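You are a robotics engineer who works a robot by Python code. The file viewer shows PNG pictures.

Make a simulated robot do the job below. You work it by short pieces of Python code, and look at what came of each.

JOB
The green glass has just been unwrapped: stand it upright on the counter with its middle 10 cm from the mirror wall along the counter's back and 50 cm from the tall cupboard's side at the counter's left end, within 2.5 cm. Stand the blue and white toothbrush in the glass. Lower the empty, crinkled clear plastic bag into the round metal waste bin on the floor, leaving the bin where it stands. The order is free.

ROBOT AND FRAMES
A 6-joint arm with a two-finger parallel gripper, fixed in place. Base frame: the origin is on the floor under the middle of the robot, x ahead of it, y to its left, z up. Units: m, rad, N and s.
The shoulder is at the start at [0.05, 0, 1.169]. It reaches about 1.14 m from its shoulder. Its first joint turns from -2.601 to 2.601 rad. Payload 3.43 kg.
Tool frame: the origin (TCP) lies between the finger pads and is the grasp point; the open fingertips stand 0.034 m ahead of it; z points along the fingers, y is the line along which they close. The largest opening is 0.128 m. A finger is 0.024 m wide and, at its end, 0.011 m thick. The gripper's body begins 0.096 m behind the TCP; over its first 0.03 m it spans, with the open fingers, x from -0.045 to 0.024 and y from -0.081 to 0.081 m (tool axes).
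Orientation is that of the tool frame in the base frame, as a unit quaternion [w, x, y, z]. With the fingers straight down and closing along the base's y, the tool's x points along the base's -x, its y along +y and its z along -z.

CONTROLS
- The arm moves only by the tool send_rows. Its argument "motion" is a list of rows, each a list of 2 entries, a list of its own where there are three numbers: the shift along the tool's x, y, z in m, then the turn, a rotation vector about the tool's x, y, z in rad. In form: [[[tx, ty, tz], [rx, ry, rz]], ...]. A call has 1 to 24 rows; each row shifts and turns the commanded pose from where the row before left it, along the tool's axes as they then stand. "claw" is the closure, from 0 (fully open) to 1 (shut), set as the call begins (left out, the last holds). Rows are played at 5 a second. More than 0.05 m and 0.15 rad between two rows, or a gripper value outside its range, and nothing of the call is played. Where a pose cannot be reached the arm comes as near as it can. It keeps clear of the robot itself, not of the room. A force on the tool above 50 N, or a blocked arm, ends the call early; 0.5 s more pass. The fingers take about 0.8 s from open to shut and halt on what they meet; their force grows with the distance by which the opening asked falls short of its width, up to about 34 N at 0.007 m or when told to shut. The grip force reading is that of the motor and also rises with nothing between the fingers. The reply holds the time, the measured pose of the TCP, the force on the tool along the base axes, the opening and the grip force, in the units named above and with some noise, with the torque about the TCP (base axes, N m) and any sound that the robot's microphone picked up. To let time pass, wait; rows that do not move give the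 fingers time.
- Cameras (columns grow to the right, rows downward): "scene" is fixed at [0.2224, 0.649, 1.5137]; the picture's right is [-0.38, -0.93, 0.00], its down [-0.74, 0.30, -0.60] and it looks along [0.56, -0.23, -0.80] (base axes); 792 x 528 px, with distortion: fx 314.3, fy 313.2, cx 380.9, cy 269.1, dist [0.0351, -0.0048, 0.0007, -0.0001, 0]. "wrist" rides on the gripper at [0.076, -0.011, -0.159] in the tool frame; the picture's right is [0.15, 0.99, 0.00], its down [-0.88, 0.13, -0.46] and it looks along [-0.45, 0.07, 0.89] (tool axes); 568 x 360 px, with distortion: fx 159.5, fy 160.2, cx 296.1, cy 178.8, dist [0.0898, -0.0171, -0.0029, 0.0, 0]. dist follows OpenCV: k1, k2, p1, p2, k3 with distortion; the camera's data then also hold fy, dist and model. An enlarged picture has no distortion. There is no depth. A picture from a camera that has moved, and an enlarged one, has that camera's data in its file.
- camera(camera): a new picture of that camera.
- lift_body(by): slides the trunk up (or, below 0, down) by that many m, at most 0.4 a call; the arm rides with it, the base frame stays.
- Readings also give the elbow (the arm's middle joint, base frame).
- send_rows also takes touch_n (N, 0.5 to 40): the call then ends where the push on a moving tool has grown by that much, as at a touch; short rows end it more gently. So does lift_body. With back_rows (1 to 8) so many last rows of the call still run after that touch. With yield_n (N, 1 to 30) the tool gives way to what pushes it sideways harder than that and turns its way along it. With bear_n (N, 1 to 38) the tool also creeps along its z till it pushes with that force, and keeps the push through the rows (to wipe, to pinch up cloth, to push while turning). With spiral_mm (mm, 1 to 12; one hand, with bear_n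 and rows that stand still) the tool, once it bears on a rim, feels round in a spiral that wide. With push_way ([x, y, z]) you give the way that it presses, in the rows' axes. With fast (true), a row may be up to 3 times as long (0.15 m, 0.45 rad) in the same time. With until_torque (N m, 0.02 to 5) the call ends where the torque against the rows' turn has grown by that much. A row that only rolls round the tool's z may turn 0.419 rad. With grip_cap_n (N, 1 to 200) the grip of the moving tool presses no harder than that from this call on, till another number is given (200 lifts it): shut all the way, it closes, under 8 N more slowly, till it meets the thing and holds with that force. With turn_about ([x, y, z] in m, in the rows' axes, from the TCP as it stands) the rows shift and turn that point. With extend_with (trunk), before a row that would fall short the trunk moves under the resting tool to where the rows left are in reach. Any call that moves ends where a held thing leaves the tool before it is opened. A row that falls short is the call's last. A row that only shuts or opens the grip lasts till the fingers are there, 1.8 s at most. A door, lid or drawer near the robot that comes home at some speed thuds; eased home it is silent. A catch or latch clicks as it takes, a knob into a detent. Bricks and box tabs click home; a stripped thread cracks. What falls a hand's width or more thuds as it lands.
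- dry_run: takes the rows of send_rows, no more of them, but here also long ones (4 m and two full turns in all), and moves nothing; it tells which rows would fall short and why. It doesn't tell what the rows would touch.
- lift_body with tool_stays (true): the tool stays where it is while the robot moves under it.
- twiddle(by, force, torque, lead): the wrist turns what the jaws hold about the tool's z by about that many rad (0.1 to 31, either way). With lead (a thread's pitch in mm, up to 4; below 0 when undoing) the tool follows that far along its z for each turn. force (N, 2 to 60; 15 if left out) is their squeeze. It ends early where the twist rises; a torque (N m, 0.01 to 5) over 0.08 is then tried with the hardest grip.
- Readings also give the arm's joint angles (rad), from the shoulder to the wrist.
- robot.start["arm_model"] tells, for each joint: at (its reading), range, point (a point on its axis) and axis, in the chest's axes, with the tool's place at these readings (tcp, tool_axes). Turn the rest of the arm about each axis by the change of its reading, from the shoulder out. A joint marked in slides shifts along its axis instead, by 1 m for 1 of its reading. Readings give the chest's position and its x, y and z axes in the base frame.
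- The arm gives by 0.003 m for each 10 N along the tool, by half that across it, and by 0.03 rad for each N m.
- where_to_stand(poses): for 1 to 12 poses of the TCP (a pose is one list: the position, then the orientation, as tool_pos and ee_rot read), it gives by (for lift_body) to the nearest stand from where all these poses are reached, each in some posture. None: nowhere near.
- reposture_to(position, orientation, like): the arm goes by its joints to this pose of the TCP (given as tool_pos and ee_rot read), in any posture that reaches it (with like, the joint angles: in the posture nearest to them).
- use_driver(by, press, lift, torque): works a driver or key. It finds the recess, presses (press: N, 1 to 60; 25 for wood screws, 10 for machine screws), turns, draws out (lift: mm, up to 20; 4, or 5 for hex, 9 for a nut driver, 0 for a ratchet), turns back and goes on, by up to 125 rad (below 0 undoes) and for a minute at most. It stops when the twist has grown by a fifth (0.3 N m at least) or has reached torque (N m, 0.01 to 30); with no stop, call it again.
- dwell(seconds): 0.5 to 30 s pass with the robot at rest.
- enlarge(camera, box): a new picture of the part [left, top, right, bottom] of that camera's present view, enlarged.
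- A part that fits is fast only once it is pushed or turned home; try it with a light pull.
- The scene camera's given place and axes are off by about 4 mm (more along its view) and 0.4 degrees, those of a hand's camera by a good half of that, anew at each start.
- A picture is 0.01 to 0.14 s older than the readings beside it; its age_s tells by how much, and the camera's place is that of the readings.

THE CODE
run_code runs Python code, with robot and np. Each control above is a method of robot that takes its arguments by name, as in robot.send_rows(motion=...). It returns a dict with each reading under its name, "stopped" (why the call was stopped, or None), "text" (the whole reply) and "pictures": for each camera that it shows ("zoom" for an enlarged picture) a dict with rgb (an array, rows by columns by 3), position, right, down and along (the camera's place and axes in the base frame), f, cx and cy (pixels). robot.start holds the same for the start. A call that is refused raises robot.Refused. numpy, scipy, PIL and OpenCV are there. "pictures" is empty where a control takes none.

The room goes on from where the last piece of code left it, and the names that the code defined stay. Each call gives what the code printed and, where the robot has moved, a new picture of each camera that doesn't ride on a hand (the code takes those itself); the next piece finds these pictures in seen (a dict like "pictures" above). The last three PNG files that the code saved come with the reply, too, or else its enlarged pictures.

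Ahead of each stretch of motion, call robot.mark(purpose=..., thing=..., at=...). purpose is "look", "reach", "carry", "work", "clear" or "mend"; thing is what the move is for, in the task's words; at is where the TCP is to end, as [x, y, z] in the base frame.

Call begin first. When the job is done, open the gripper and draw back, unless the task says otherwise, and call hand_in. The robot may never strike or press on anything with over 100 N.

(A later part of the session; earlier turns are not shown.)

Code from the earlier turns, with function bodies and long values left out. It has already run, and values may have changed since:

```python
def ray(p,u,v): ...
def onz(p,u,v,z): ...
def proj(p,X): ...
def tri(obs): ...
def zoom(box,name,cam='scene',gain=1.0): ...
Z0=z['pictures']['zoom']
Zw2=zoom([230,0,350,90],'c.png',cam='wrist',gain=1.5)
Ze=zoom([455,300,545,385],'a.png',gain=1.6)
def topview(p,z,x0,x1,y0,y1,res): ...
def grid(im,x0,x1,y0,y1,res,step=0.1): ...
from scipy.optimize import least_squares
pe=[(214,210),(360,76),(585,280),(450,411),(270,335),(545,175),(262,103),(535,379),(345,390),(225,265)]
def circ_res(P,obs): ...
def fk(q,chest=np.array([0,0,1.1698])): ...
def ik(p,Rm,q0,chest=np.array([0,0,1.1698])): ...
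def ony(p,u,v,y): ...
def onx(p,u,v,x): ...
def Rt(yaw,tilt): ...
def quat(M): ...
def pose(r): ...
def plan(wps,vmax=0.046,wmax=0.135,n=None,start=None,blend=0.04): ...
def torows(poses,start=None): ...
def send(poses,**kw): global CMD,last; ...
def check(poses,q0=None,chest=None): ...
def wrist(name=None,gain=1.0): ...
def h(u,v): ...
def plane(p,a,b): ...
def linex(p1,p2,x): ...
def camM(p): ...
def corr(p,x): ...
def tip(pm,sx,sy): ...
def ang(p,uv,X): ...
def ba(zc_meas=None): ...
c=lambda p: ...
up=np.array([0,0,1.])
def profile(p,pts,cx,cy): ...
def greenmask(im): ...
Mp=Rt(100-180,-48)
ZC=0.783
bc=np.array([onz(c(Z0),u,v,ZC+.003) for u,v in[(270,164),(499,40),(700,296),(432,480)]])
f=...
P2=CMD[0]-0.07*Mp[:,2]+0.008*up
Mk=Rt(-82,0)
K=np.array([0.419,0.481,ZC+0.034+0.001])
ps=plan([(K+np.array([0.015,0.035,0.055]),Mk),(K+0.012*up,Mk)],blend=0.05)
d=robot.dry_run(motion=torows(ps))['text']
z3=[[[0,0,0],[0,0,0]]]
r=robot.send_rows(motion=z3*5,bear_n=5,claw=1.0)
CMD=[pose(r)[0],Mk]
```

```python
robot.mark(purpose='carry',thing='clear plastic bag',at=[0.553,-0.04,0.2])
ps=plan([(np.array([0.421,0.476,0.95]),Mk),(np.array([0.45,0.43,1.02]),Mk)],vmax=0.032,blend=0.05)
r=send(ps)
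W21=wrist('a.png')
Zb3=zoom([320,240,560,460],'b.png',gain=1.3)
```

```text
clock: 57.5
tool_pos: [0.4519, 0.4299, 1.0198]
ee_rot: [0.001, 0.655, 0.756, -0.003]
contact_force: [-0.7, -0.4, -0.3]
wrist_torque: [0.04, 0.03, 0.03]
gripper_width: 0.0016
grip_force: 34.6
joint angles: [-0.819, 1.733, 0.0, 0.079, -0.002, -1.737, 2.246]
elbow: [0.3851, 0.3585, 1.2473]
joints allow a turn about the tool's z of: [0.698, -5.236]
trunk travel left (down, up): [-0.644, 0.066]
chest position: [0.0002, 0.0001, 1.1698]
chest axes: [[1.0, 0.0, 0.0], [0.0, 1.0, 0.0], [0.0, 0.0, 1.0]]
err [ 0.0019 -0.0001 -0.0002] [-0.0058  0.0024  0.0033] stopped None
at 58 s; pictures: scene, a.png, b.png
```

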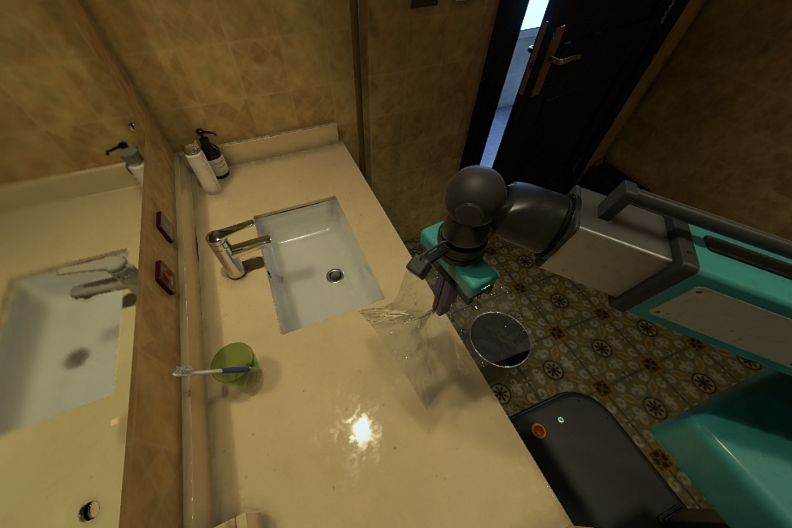

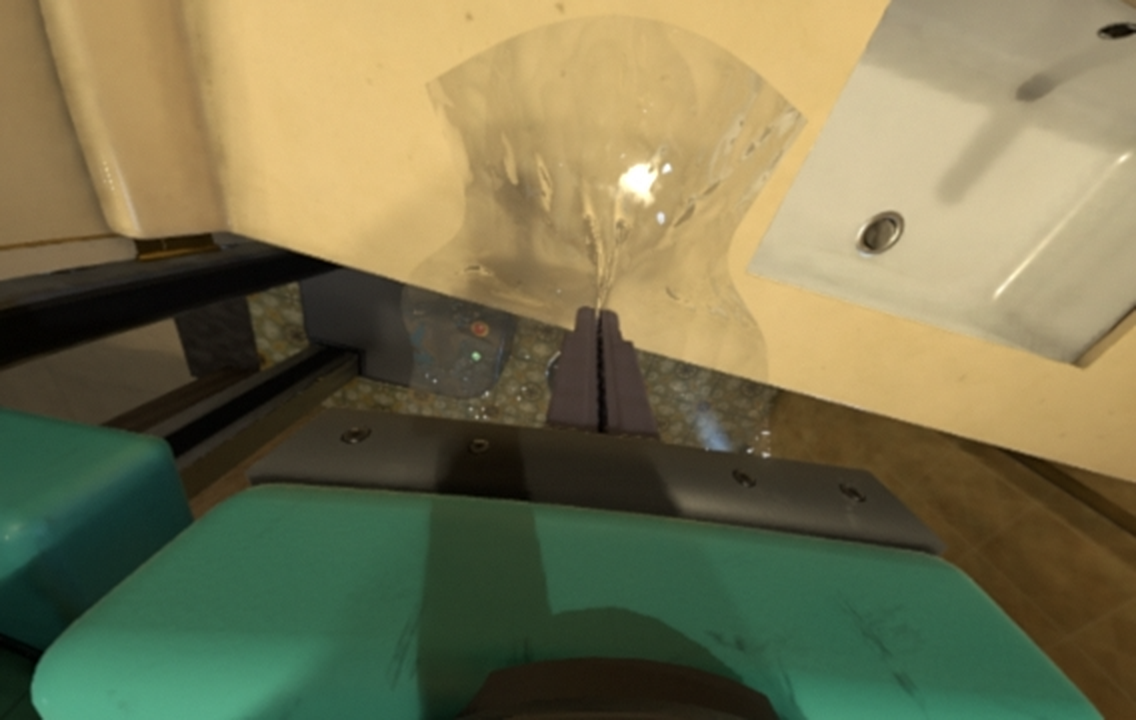

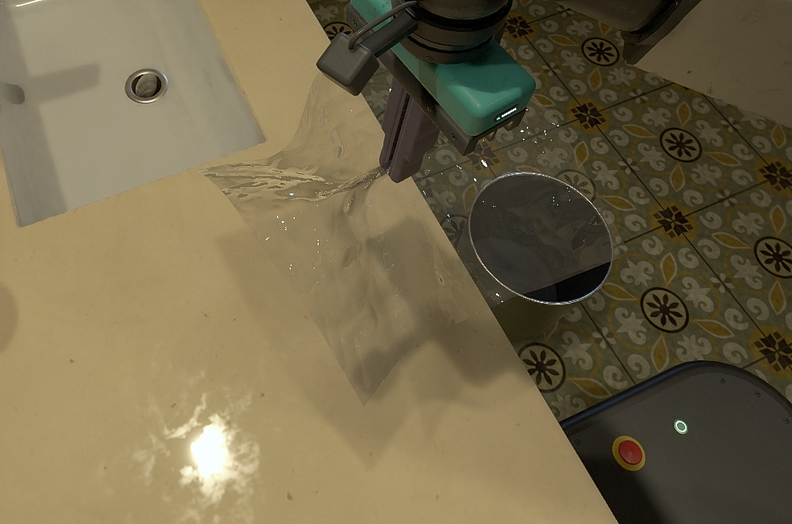

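```python
print(tri([(c(Zb3),203,172),(c(W21),*h(807,120))]),tri([(c(Zb3),364,404),(c(W21),*h(427,84))]))
Mn=Rt(-90,0)
print(robot.where_to_stand(poses=[[0.553,-0.05,0.08]+quat(Mn),[0.553,-0.05,0.38]+quat(Mn)])['text'])
ps=plan([(np.array([0.575,0.16,0.99]),Rt(-86,0)),(np.array([0.553,-0.048,0.78]),Mn)],vmax=0.038,blend=0.12);q=check(ps)
d=robot.dry_run(motion=torows(ps))['text'];print(d);assert 'every row' in d
r=send(ps)
W22=wrist('a.png',gain=1.4)
Zb4=zoom([440,200,680,400],'b.png',gain=1.6)
```

```text
(array([0.5432, 0.5702, 0.9235]), [0.0033724324338034973, 0.0033724324338035598]) (array([0.313 , 0.5228, 0.9096]), [0.00024368725242292948, 0.00024368725242292441])
by: -0.4
[0.4551 0.419  1.0188] [-0.8   1.73  0.    0.07 -0.   -1.73  2.24] True 0.0 [0.4551 0.419  1.2648]
[0.4662 0.3949 1.0161] [-0.76  1.73  0.    0.06 -0.   -1.73  2.2 ] True 0.0 [0.4662 0.3949 1.2621]
[0.4817 0.3615 1.0124] [-0.7   1.73  0.    0.05 -0.   -1.73  2.15] True 0.0 [0.4817 0.3615 1.2584]
[0.4972 0.3282 1.0087] [-0.63  1.72  0.    0.04  0.   -1.72  2.09] True 0.0 [0.4972 0.3282 1.2547]
[0.5126 0.2948 1.005 ] [-0.57  1.72  0.    0.03 -0.   -1.72  2.03] True 0.0 [0.5126 0.2948 1.251 ]
[0.5276 0.2615 1.0007] [-0.5   1.71  0.    0.03  0.   -1.71  1.98] True 0.0 [0.5276 0.2615 1.2467]
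[0.5403 0.2293 0.9935] [-0.44  1.7   0.    0.03  0.   -1.7   1.92] True 0.0 [0.5403 0.2293 1.2395]
[0.5505 0.1981 0.9834] [-0.38  1.68  0.    0.02 -0.   -1.68  1.87] True 0.0 [0.5505 0.1981 1.2294]
[0.5583 0.1678 0.9702] [-0.32  1.66  0.    0.02 -0.   -1.66  1.82] True 0.0 [0.5583 0.1678 1.2162]
[0.5634 0.1386 0.9537] [-0.26  1.63  0.    0.01  0.   -1.63  1.77] True 0.0 [0.5634 0.1386 1.1997]
[0.5661 0.1105 0.9342] [-0.21  1.59  0.    0.01  0.   -1.59  1.73] True 0.0 [0.5661 0.1105 1.1802]
[0.5663 0.0833 0.9116] [-0.16  1.55  0.    0.   -0.   -1.55  1.69] True 0.0 [0.5663 0.0833 1.1576]
[0.5641 0.0571 0.8861] [-0.11  1.5   0.   -0.   -0.   -1.5   1.65] False 0.0 [0.5641 0.0571 1.1321]
[0.5614 0.0312 0.8599] [-0.06  1.45  0.   -0.   -0.   -1.45  1.6 ] False 0.0 [0.5614 0.0312 1.1059]
[0.5586 0.0052 0.8337] [-0.01  1.4   0.   -0.   -0.   -1.39  1.56] False 0.0 [0.5586 0.0052 1.0797]
[ 0.5559 -0.0207  0.8075] [ 0.04  1.34  0.   -0.   -0.   -1.34  1.52] False 0.0 [ 0.5559 -0.0207  1.0535]
[ 0.5539 -0.0394  0.7886] [ 0.08  1.31  0.    0.   -0.   -1.31  1.49] True 0.0 [ 0.5539 -0.0394  1.0346]
[ 0.553 -0.048  0.78 ] [ 0.1   1.29  0.    0.01  0.   -1.29  1.48] True 0.0 [ 0.553 -0.048  1.026]
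would fall short: row 13 (row 13: joint 3 at its end (1 is at the shoulder); short by 0.013 m and 0.0 rad; another posture of the arm reaches the last pose; with extend_with the robot looks for a place from which the rows are in reach)
Traceback (most recent call last):
  File "code31", line 6, in <module>
    d=robot.dry_run(motion=torows(ps))['text'];print(d);assert 'every row' in d
                                                               ^^^^^^^^^^^^^^^^
AssertionError
at 58 s; pictures: scene
```

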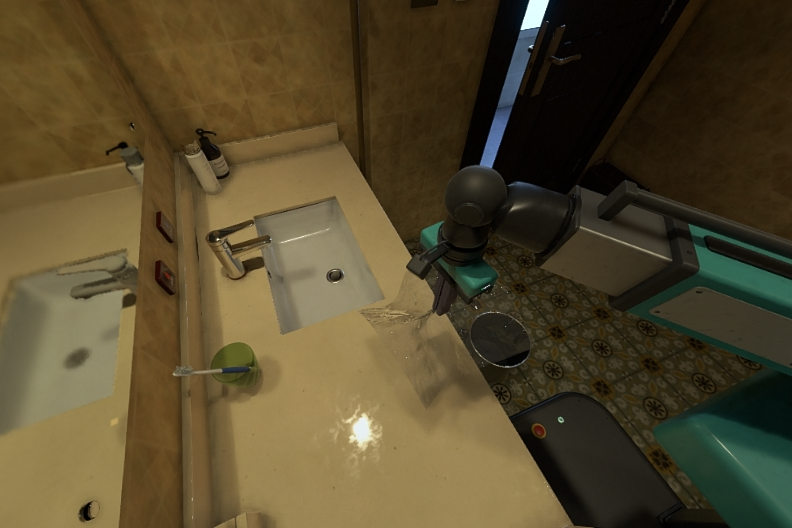

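```python
ps=plan([(np.array([0.595,0.16,0.99]),Rt(-86,0)),(np.array([0.566,-0.048,0.775]),Mn)],vmax=0.038,blend=0.12)
d=robot.dry_run(motion=torows(ps))['text'];print(d);assert 'every row' in d
robot.mark(purpose='carry',thing='clear plastic bag',at=[0.553,-0.05,0.1])
r=send(ps)
assert not r['stopped']
W22=wrist('a.png',gain=1.4);Wz22=zoom([236,80,356,190],'d.png',cam='wrist',gain=1.6)
r=robot.lift_body(by=-0.4);print(r['text']);last=r
CMD=[pose(r)[0],Mn]
W23=wrist('b.png',gain=1.4)
Zb4=zoom([430,275,600,400],'c.png',gain=1.8)
```

```text
every row is in reach
clock: 61.8
tool_pos: [0.5671, -0.0493, 0.7751]
ee_rot: [-0.001, 0.706, 0.708, 0.0]
contact_force: [-0.8, 0.3, 0.4]
wrist_torque: [0.0, 0.01, 0.03]
gripper_width: 0.0016
grip_force: 34.3
joint angles: [0.096, 1.293, 0.0, 0.021, 0.0, -1.295, 1.473]
elbow: [0.4697, -0.0393, 1.047]
joints allow a turn about the tool's z of: [1.396, -4.363]
trunk travel left (down, up): [-0.644, 0.066]
chest position: [0.0002, 0.0001, 1.1698]
chest axes: [[1.0, 0.0, 0.0001], [0.0, 1.0, 0.0], [-0.0001, 0.0, 1.0]]
err [ 0.0011 -0.0013  0.0001] [0.0014 0.0014 0.0028] stopped None
clock: 67.5
tool_pos: [0.5664, -0.0489, 0.3763]
ee_rot: [-0.001, 0.706, 0.708, -0.002]
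contact_force: [-0.6, 0.2, 0.4]
wrist_torque: [-0.02, 0.0, 0.01]
gripper_width: 0.0016
grip_force: 34.1
joint angles: [0.094, 1.293, 0.0, 0.019, 0.0, -1.297, 1.473]
elbow: [0.471, -0.0424, 0.649]
trunk travel left (down, up): [-0.244, 0.466]
chest position: [0.0012, -0.0006, 0.7689]
chest axes: [[1.0, 0.0, 0.0001], [0.0, 1.0, 0.0], [-0.0001, 0.0, 1.0]]
at 67 s; pictures: scene, d.png, b.png, c.png
```

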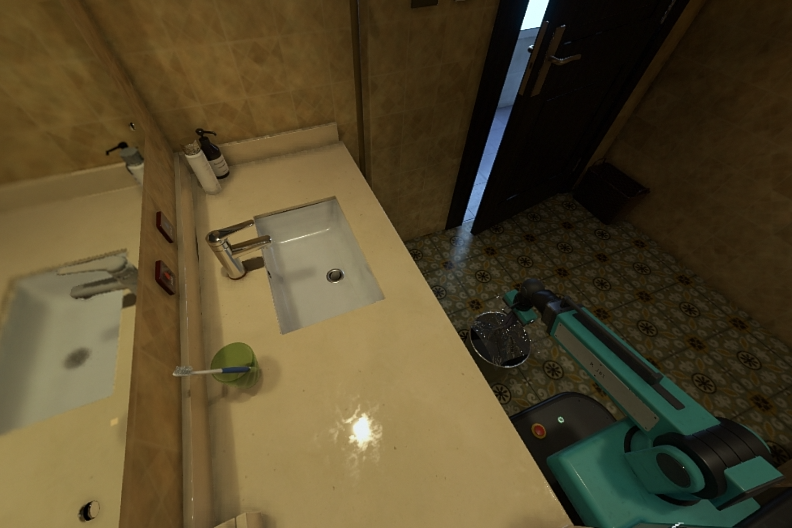

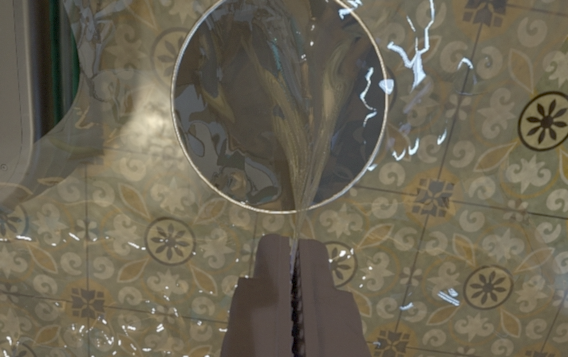

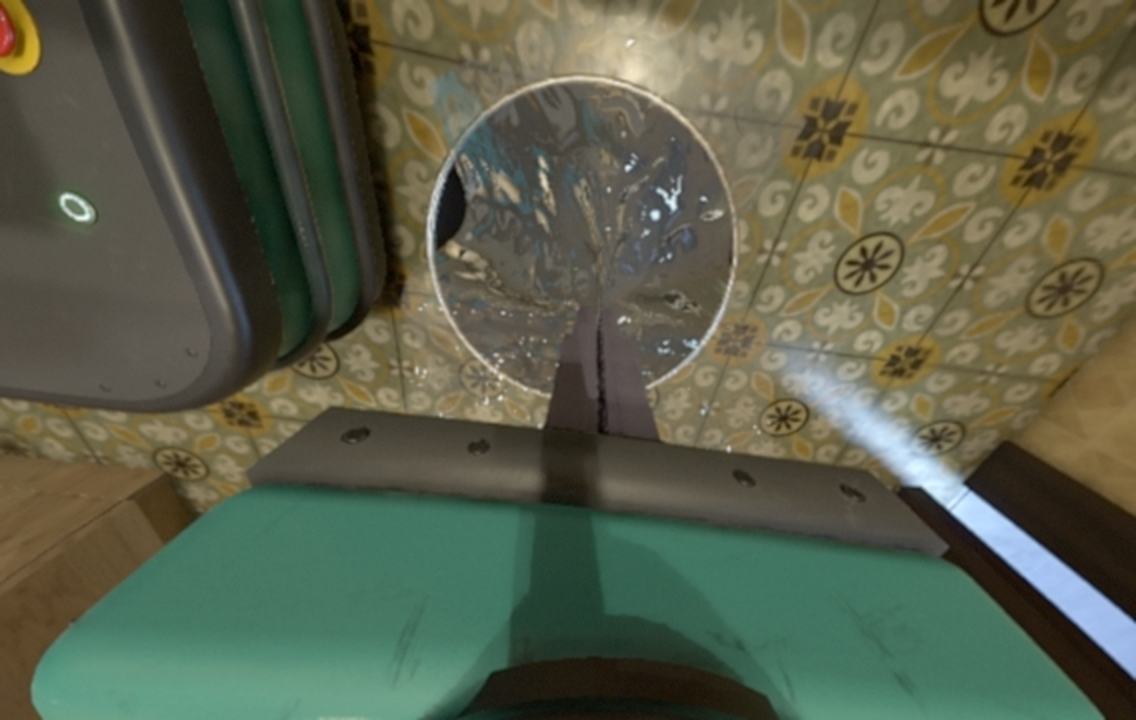

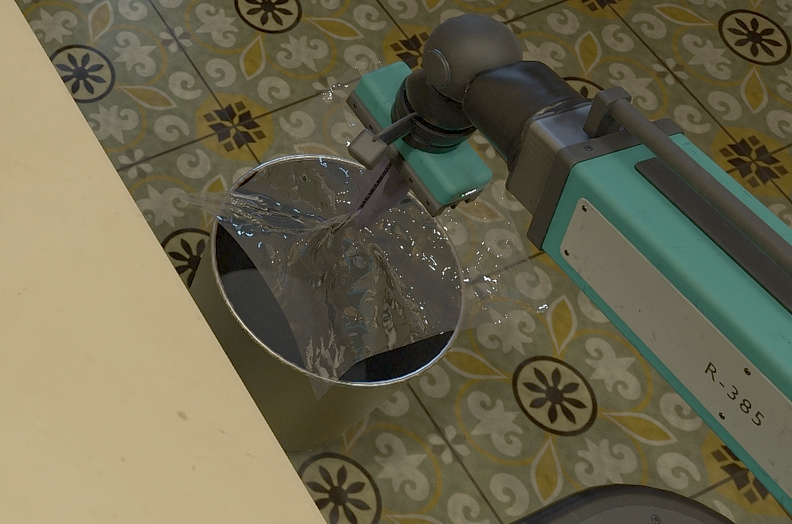

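```python
o1=[(173,90),(389,90),(283,213),(205,182),(355,182),(192,28),(365,28)]
o2=[h(*a) for a in[(429,235),(736,235),(583,77),(470,128),(690,127),(465,347),(700,347),(535,392),(655,385)]]
f=least_squares(circ_res,[0.55,0,0.25,0.12],args=([(c(Ze),pe),(c(Wz22),o1),(c(W23),o2)],));print('bin',f.x,np.round(f.fun,4));BIN=f.x
for zb in(0.005,0.02):
    print([round(float(np.hypot(*(onz(c(Ze),u,v,zb)[:2]-BIN[:2]))),4) for u,v in[(230,248),(280,240),(345,257),(400,302),(440,395)]])
ps=plan([(np.array([BIN[0],BIN[1]-0.012,0.31]),Mn),(np.array([BIN[0],BIN[1]-0.012,0.08]),Mn)],vmax=0.022);q=check(ps)
print(robot.dry_run(motion=torows(ps))['text'])
```

```text
bin [ 0.5538 -0.042   0.2525  0.1282] [-0.0007 -0.0063 -0.0021  0.0006  0.001  -0.0065 -0.0021 -0.0017  0.0017
  0.0004 -0.0024  0.0017 -0.0002  0.0008  0.0014 -0.0007 -0.0014  0.0002
  0.0012  0.0001 -0.0006 -0.0001  0.0056  0.0032  0.0023  0.0046]
[0.1055, 0.1032, 0.1015, 0.1001, 0.1056]
[0.1016, 0.0966, 0.0931, 0.0919, 0.1015]
[ 0.5651 -0.0494  0.3695] [ 0.09  1.28  0.    0.02  0.   -1.28  1.48] True 0.0 [ 0.5651 -0.0494  0.6155]
[ 0.5623 -0.0506  0.3546] [ 0.1   1.25  0.    0.02  0.   -1.25  1.47] True 0.0 [ 0.5623 -0.0506  0.6006]
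[ 0.5588 -0.052   0.3339] [ 0.1   1.22  0.    0.02  0.   -1.22  1.47] True 0.0 [ 0.5588 -0.052   0.5799]
[ 0.5562 -0.0531  0.313 ] [ 0.1   1.18  0.    0.03  0.   -1.18  1.47] True 0.0 [ 0.5562 -0.0531  0.559 ]
[ 0.5545 -0.0537  0.2921] [ 0.11  1.14  0.    0.04  0.   -1.14  1.47] True 0.0 [ 0.5545 -0.0537  0.5381]
[ 0.5538 -0.054   0.2711] [ 0.11  1.11  0.    0.04  0.   -1.11  1.46] True 0.0 [ 0.5538 -0.054   0.5171]
[ 0.5538 -0.054   0.25  ] [ 0.11  1.08  0.    0.05 -0.   -1.08  1.46] True 0.0 [ 0.5538 -0.054   0.496 ]
[ 0.5538 -0.054   0.2288] [ 0.11  1.04  0.    0.06 -0.   -1.04  1.46] True 0.0 [ 0.5538 -0.054   0.4748]
[ 0.5538 -0.054   0.2077] [ 0.11  1.01  0.    0.08  0.   -1.01  1.46] True 0.0 [ 0.5538 -0.054   0.4537]
[ 0.5538 -0.054   0.1866] [ 0.11  0.98  0.    0.09 -0.   -0.98  1.46] True 0.0 [ 0.5538 -0.054   0.4326]
[ 0.5538 -0.054   0.1655] [ 0.11  0.96  0.    0.1   0.   -0.95  1.46] True 0.0 [ 0.5538 -0.054   0.4115]
[ 0.5538 -0.054   0.1444] [ 0.11  0.93  0.    0.11 -0.   -0.93  1.46] True 0.0 [ 0.5538 -0.054   0.3904]
[ 0.5538 -0.054   0.1233] [ 0.11  0.9   0.    0.12 -0.   -0.9   1.46] True 0.0 [ 0.5538 -0.054   0.3693]
[ 0.5538 -0.054   0.1022] [ 0.11  0.88  0.    0.14  0.   -0.88  1.46] True 0.0 [ 0.5538 -0.054   0.3482]
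[ 0.5538 -0.054   0.087 ] [ 0.11  0.86  0.    0.15  0.   -0.86  1.46] True 0.0 [ 0.5538 -0.054   0.333 ]
[ 0.5538 -0.054   0.08  ] [ 0.11  0.85  0.    0.15  0.   -0.85  1.46] True 0.0 [ 0.5538 -0.054   0.326 ]
every row is in reach
at 67 s; pictures: scene
```

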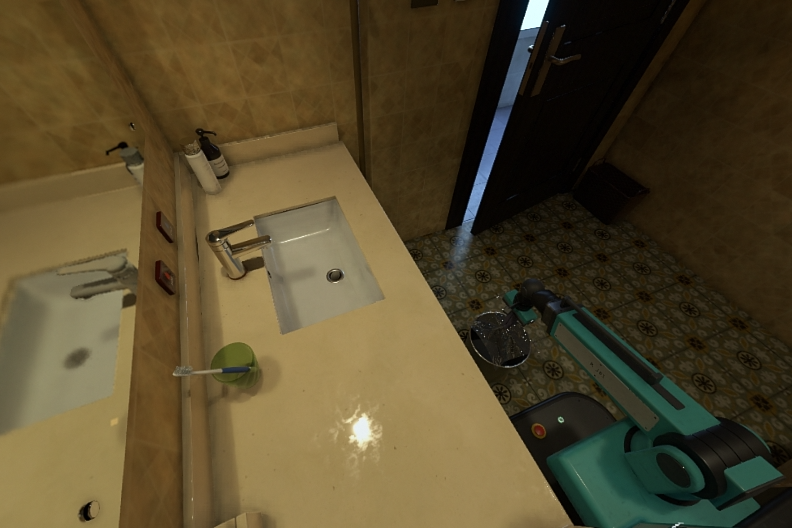

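```python
D=np.array([BIN[0],BIN[1]-0.010,0.09])
robot.mark(purpose='carry',thing='clear plastic bag',at=D.tolist())
ps=plan([(np.array([D[0],D[1],0.31]),Mn),(D,Mn)],vmax=0.022)
r=send(ps)
W24=wrist('b.png',gain=1.7)
Zb5=zoom([440,290,572,390],'c.png',gain=1.8)
```

```text
clock: 71.1
tool_pos: [0.5544, -0.0517, 0.0882]
ee_rot: [-0.001, 0.706, 0.708, -0.001]
contact_force: [-0.2, 0.8, 0.9]
wrist_torque: [-0.01, 0.01, 0.01]
gripper_width: 0.0016
grip_force: 34.4
joint angles: [0.105, 0.862, 0.0, 0.147, 0.0, -0.864, 1.464]
elbow: [0.4797, -0.0473, 0.4009]
joints allow a turn about the tool's z of: [1.396, -4.363]
trunk travel left (down, up): [-0.244, 0.466]
chest position: [0.0012, -0.0006, 0.7689]
chest axes: [[1.0, 0.0, 0.0001], [0.0, 1.0, 0.0], [-0.0001, 0.0, 1.0]]
err [ 0.0006  0.0003 -0.0018] [0.     0.0028 0.0028] stopped None
at 71 s; pictures: scene, b.png, c.png
```

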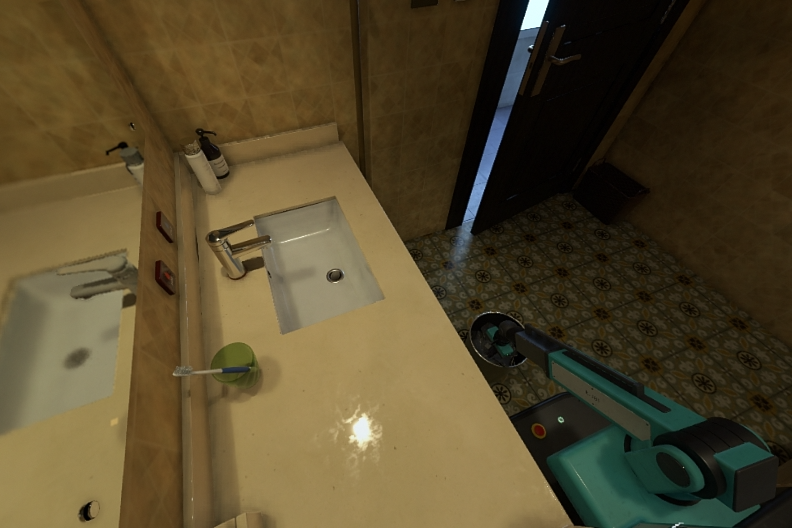

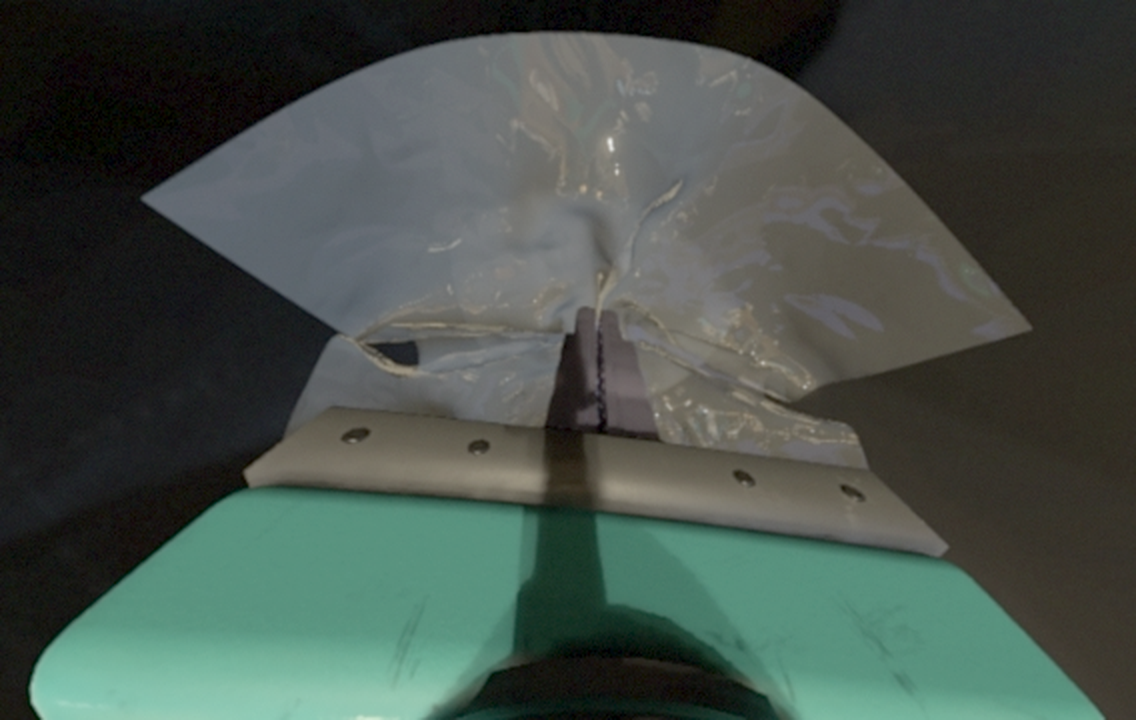

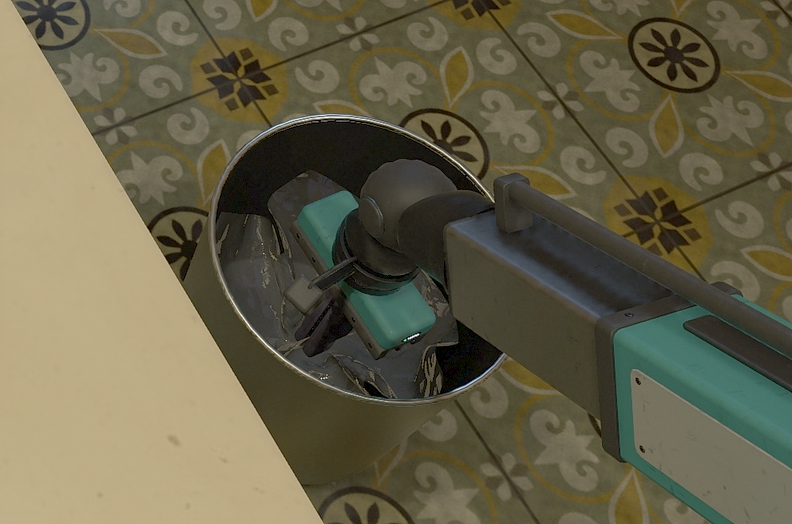

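```python
U=np.array([D[0]+0.008,D[1],0.375])
robot.mark(purpose='clear',thing='clear plastic bag',at=U.tolist())
ps=[(D,Mn)]*3+plan([(np.array([D[0],D[1],0.3]),Mn),(U,Mn)],vmax=0.025)
r=send(ps,claw=0.5)
W25=wrist('b.png',gain=1.7)
Zb6=zoom([455,300,545,385],'c.png',gain=1.8)
```

```text
clock: 75.7
tool_pos: [0.562, -0.0525, 0.3752]
ee_rot: [-0.001, 0.706, 0.708, -0.001]
contact_force: [-0.2, -0.4, -0.3]
wrist_torque: [0.0, 0.01, 0.01]
gripper_width: 0.0643
grip_force: 0.1
joint angles: [0.101, 1.29, 0.0, 0.016, 0.0, -1.293, 1.468]
elbow: [0.4664, -0.0425, 0.6477]
joints allow a turn about the tool's z of: [1.396, -4.363]
trunk travel left (down, up): [-0.244, 0.466]
chest position: [0.0012, -0.0006, 0.7689]
chest axes: [[1.0, 0.0, 0.0001], [0.0, 1.0, 0.0], [-0.0001, 0.0, 1.0]]
err [ 0.0002 -0.0005  0.0002] [0.     0.0028 0.0028] stopped None
at 76 s; pictures: scene, b.png, c.png
```

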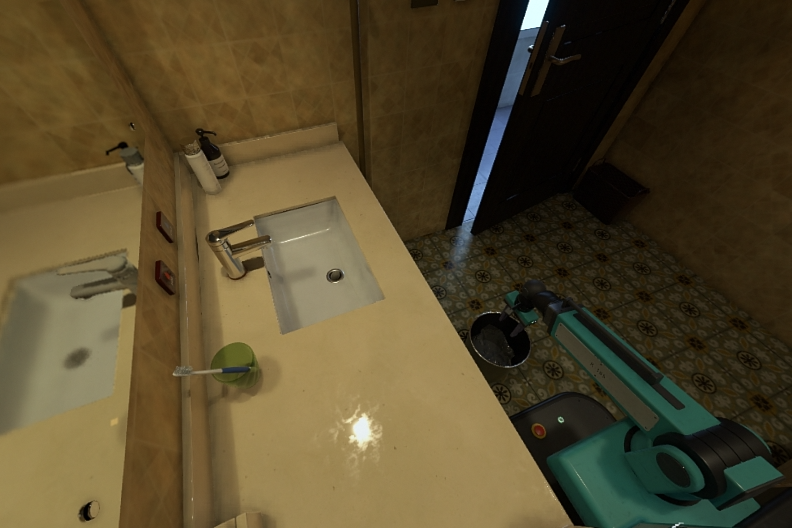

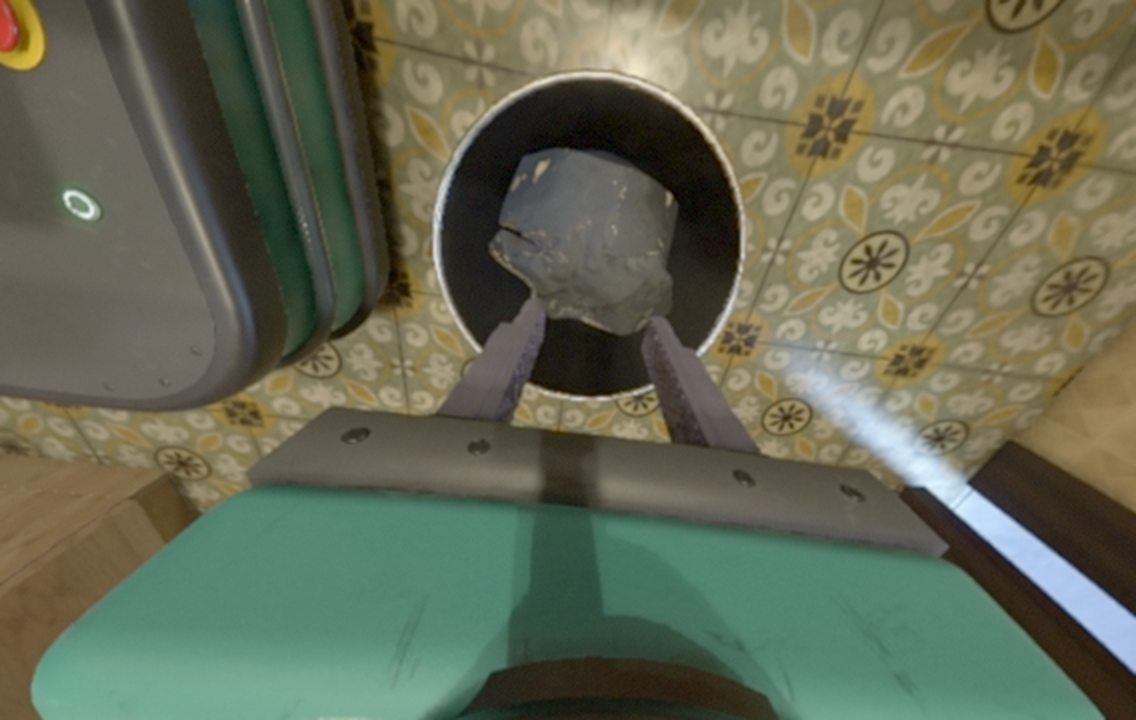

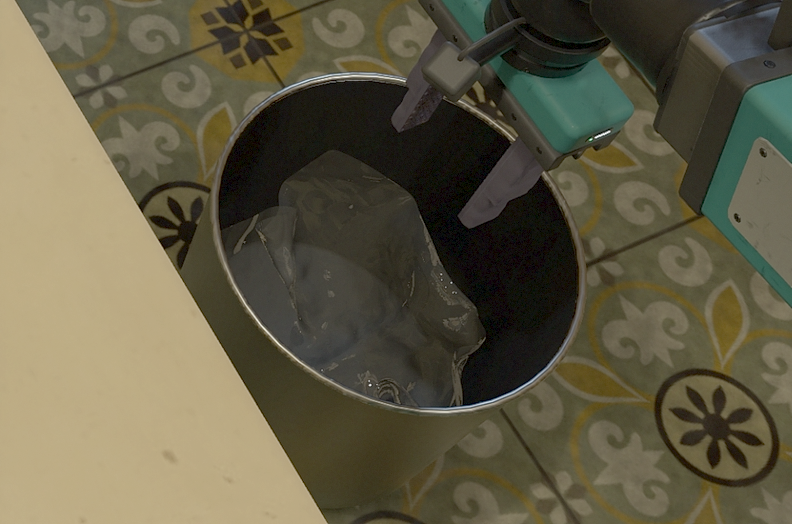

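```python
U2=np.array([0.59,D[1],0.5])
robot.mark(purpose='clear',thing='clear plastic bag',at=U2.tolist())
r=send(plan([(U2,Mn)],vmax=0.04),claw=0)
Zu2=zoom([165,310,285,400],'a.png',gain=1.3)
f=least_squares(lambda P:circ_res([P[0],P[1],0.883,P[2]],[(c(Zu2),[(312,335),(470,190),(360,236),(545,226),(340,398)])]),[.55,.84,.04]);print('rim',f.x,f.fun,'to wall',0.947-f.x[1],'to cupboard',f.x[0]-0.050)
Zb7=zoom([455,300,545,385],'c.png',gain=1.8)
```

```text
clock: 77.4
tool_pos: [0.5896, -0.0529, 0.5007]
ee_rot: [-0.001, 0.706, 0.708, -0.001]
contact_force: [0.4, -0.4, 0.0]
wrist_torque: [0.0, 0.02, 0.0]
gripper_width: 0.1277
grip_force: 0.0
joint angles: [0.098, 1.527, 0.0, 0.023, 0.0, -1.531, 1.47]
elbow: [0.4919, -0.0457, 0.7483]
joints allow a turn about the tool's z of: [1.396, -4.363]
trunk travel left (down, up): [-0.244, 0.466]
chest position: [0.0012, -0.0006, 0.7689]
chest axes: [[1.0, 0.0, 0.0001], [0.0, 1.0, 0.0], [-0.0001, 0.0, 1.0]]
err [-0.0004 -0.0009  0.0007] [0.     0.0028 0.0028] stopped None
rim [0.5507 0.8431 0.042 ] [ 0.0002 -0.0003  0.      0.0002 -0.0002] to wall 0.10387475841243166 to cupboard 0.5006699931536599
at 77 s; pictures: scene, a.png, c.png
```

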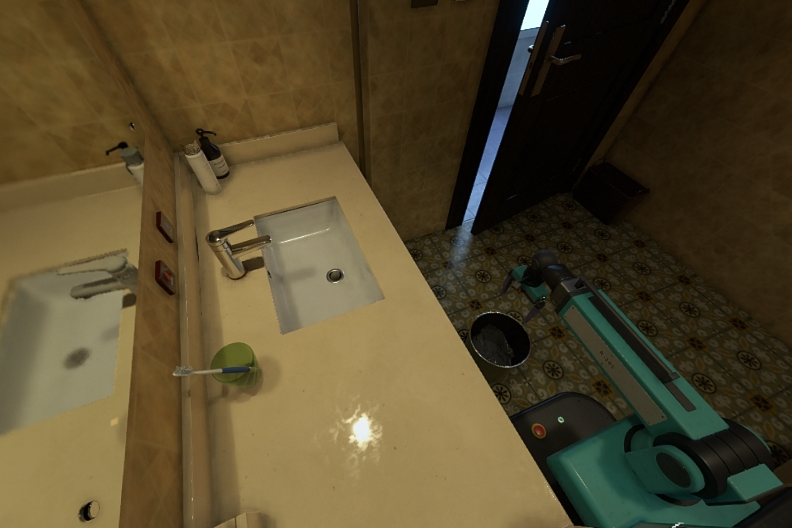

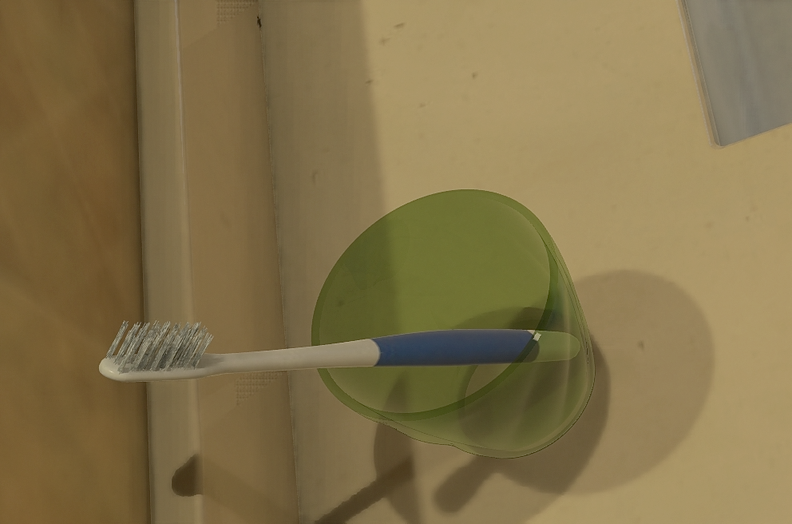

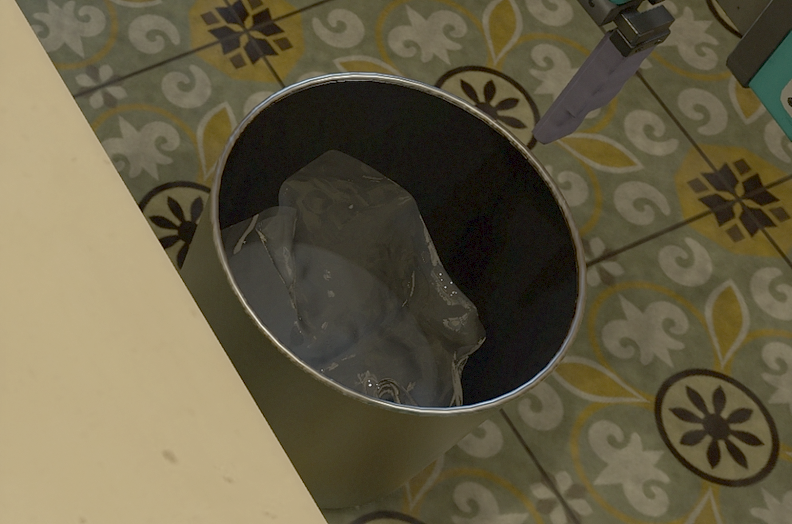

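Request:
hand_in()

```text
Handed in.
```

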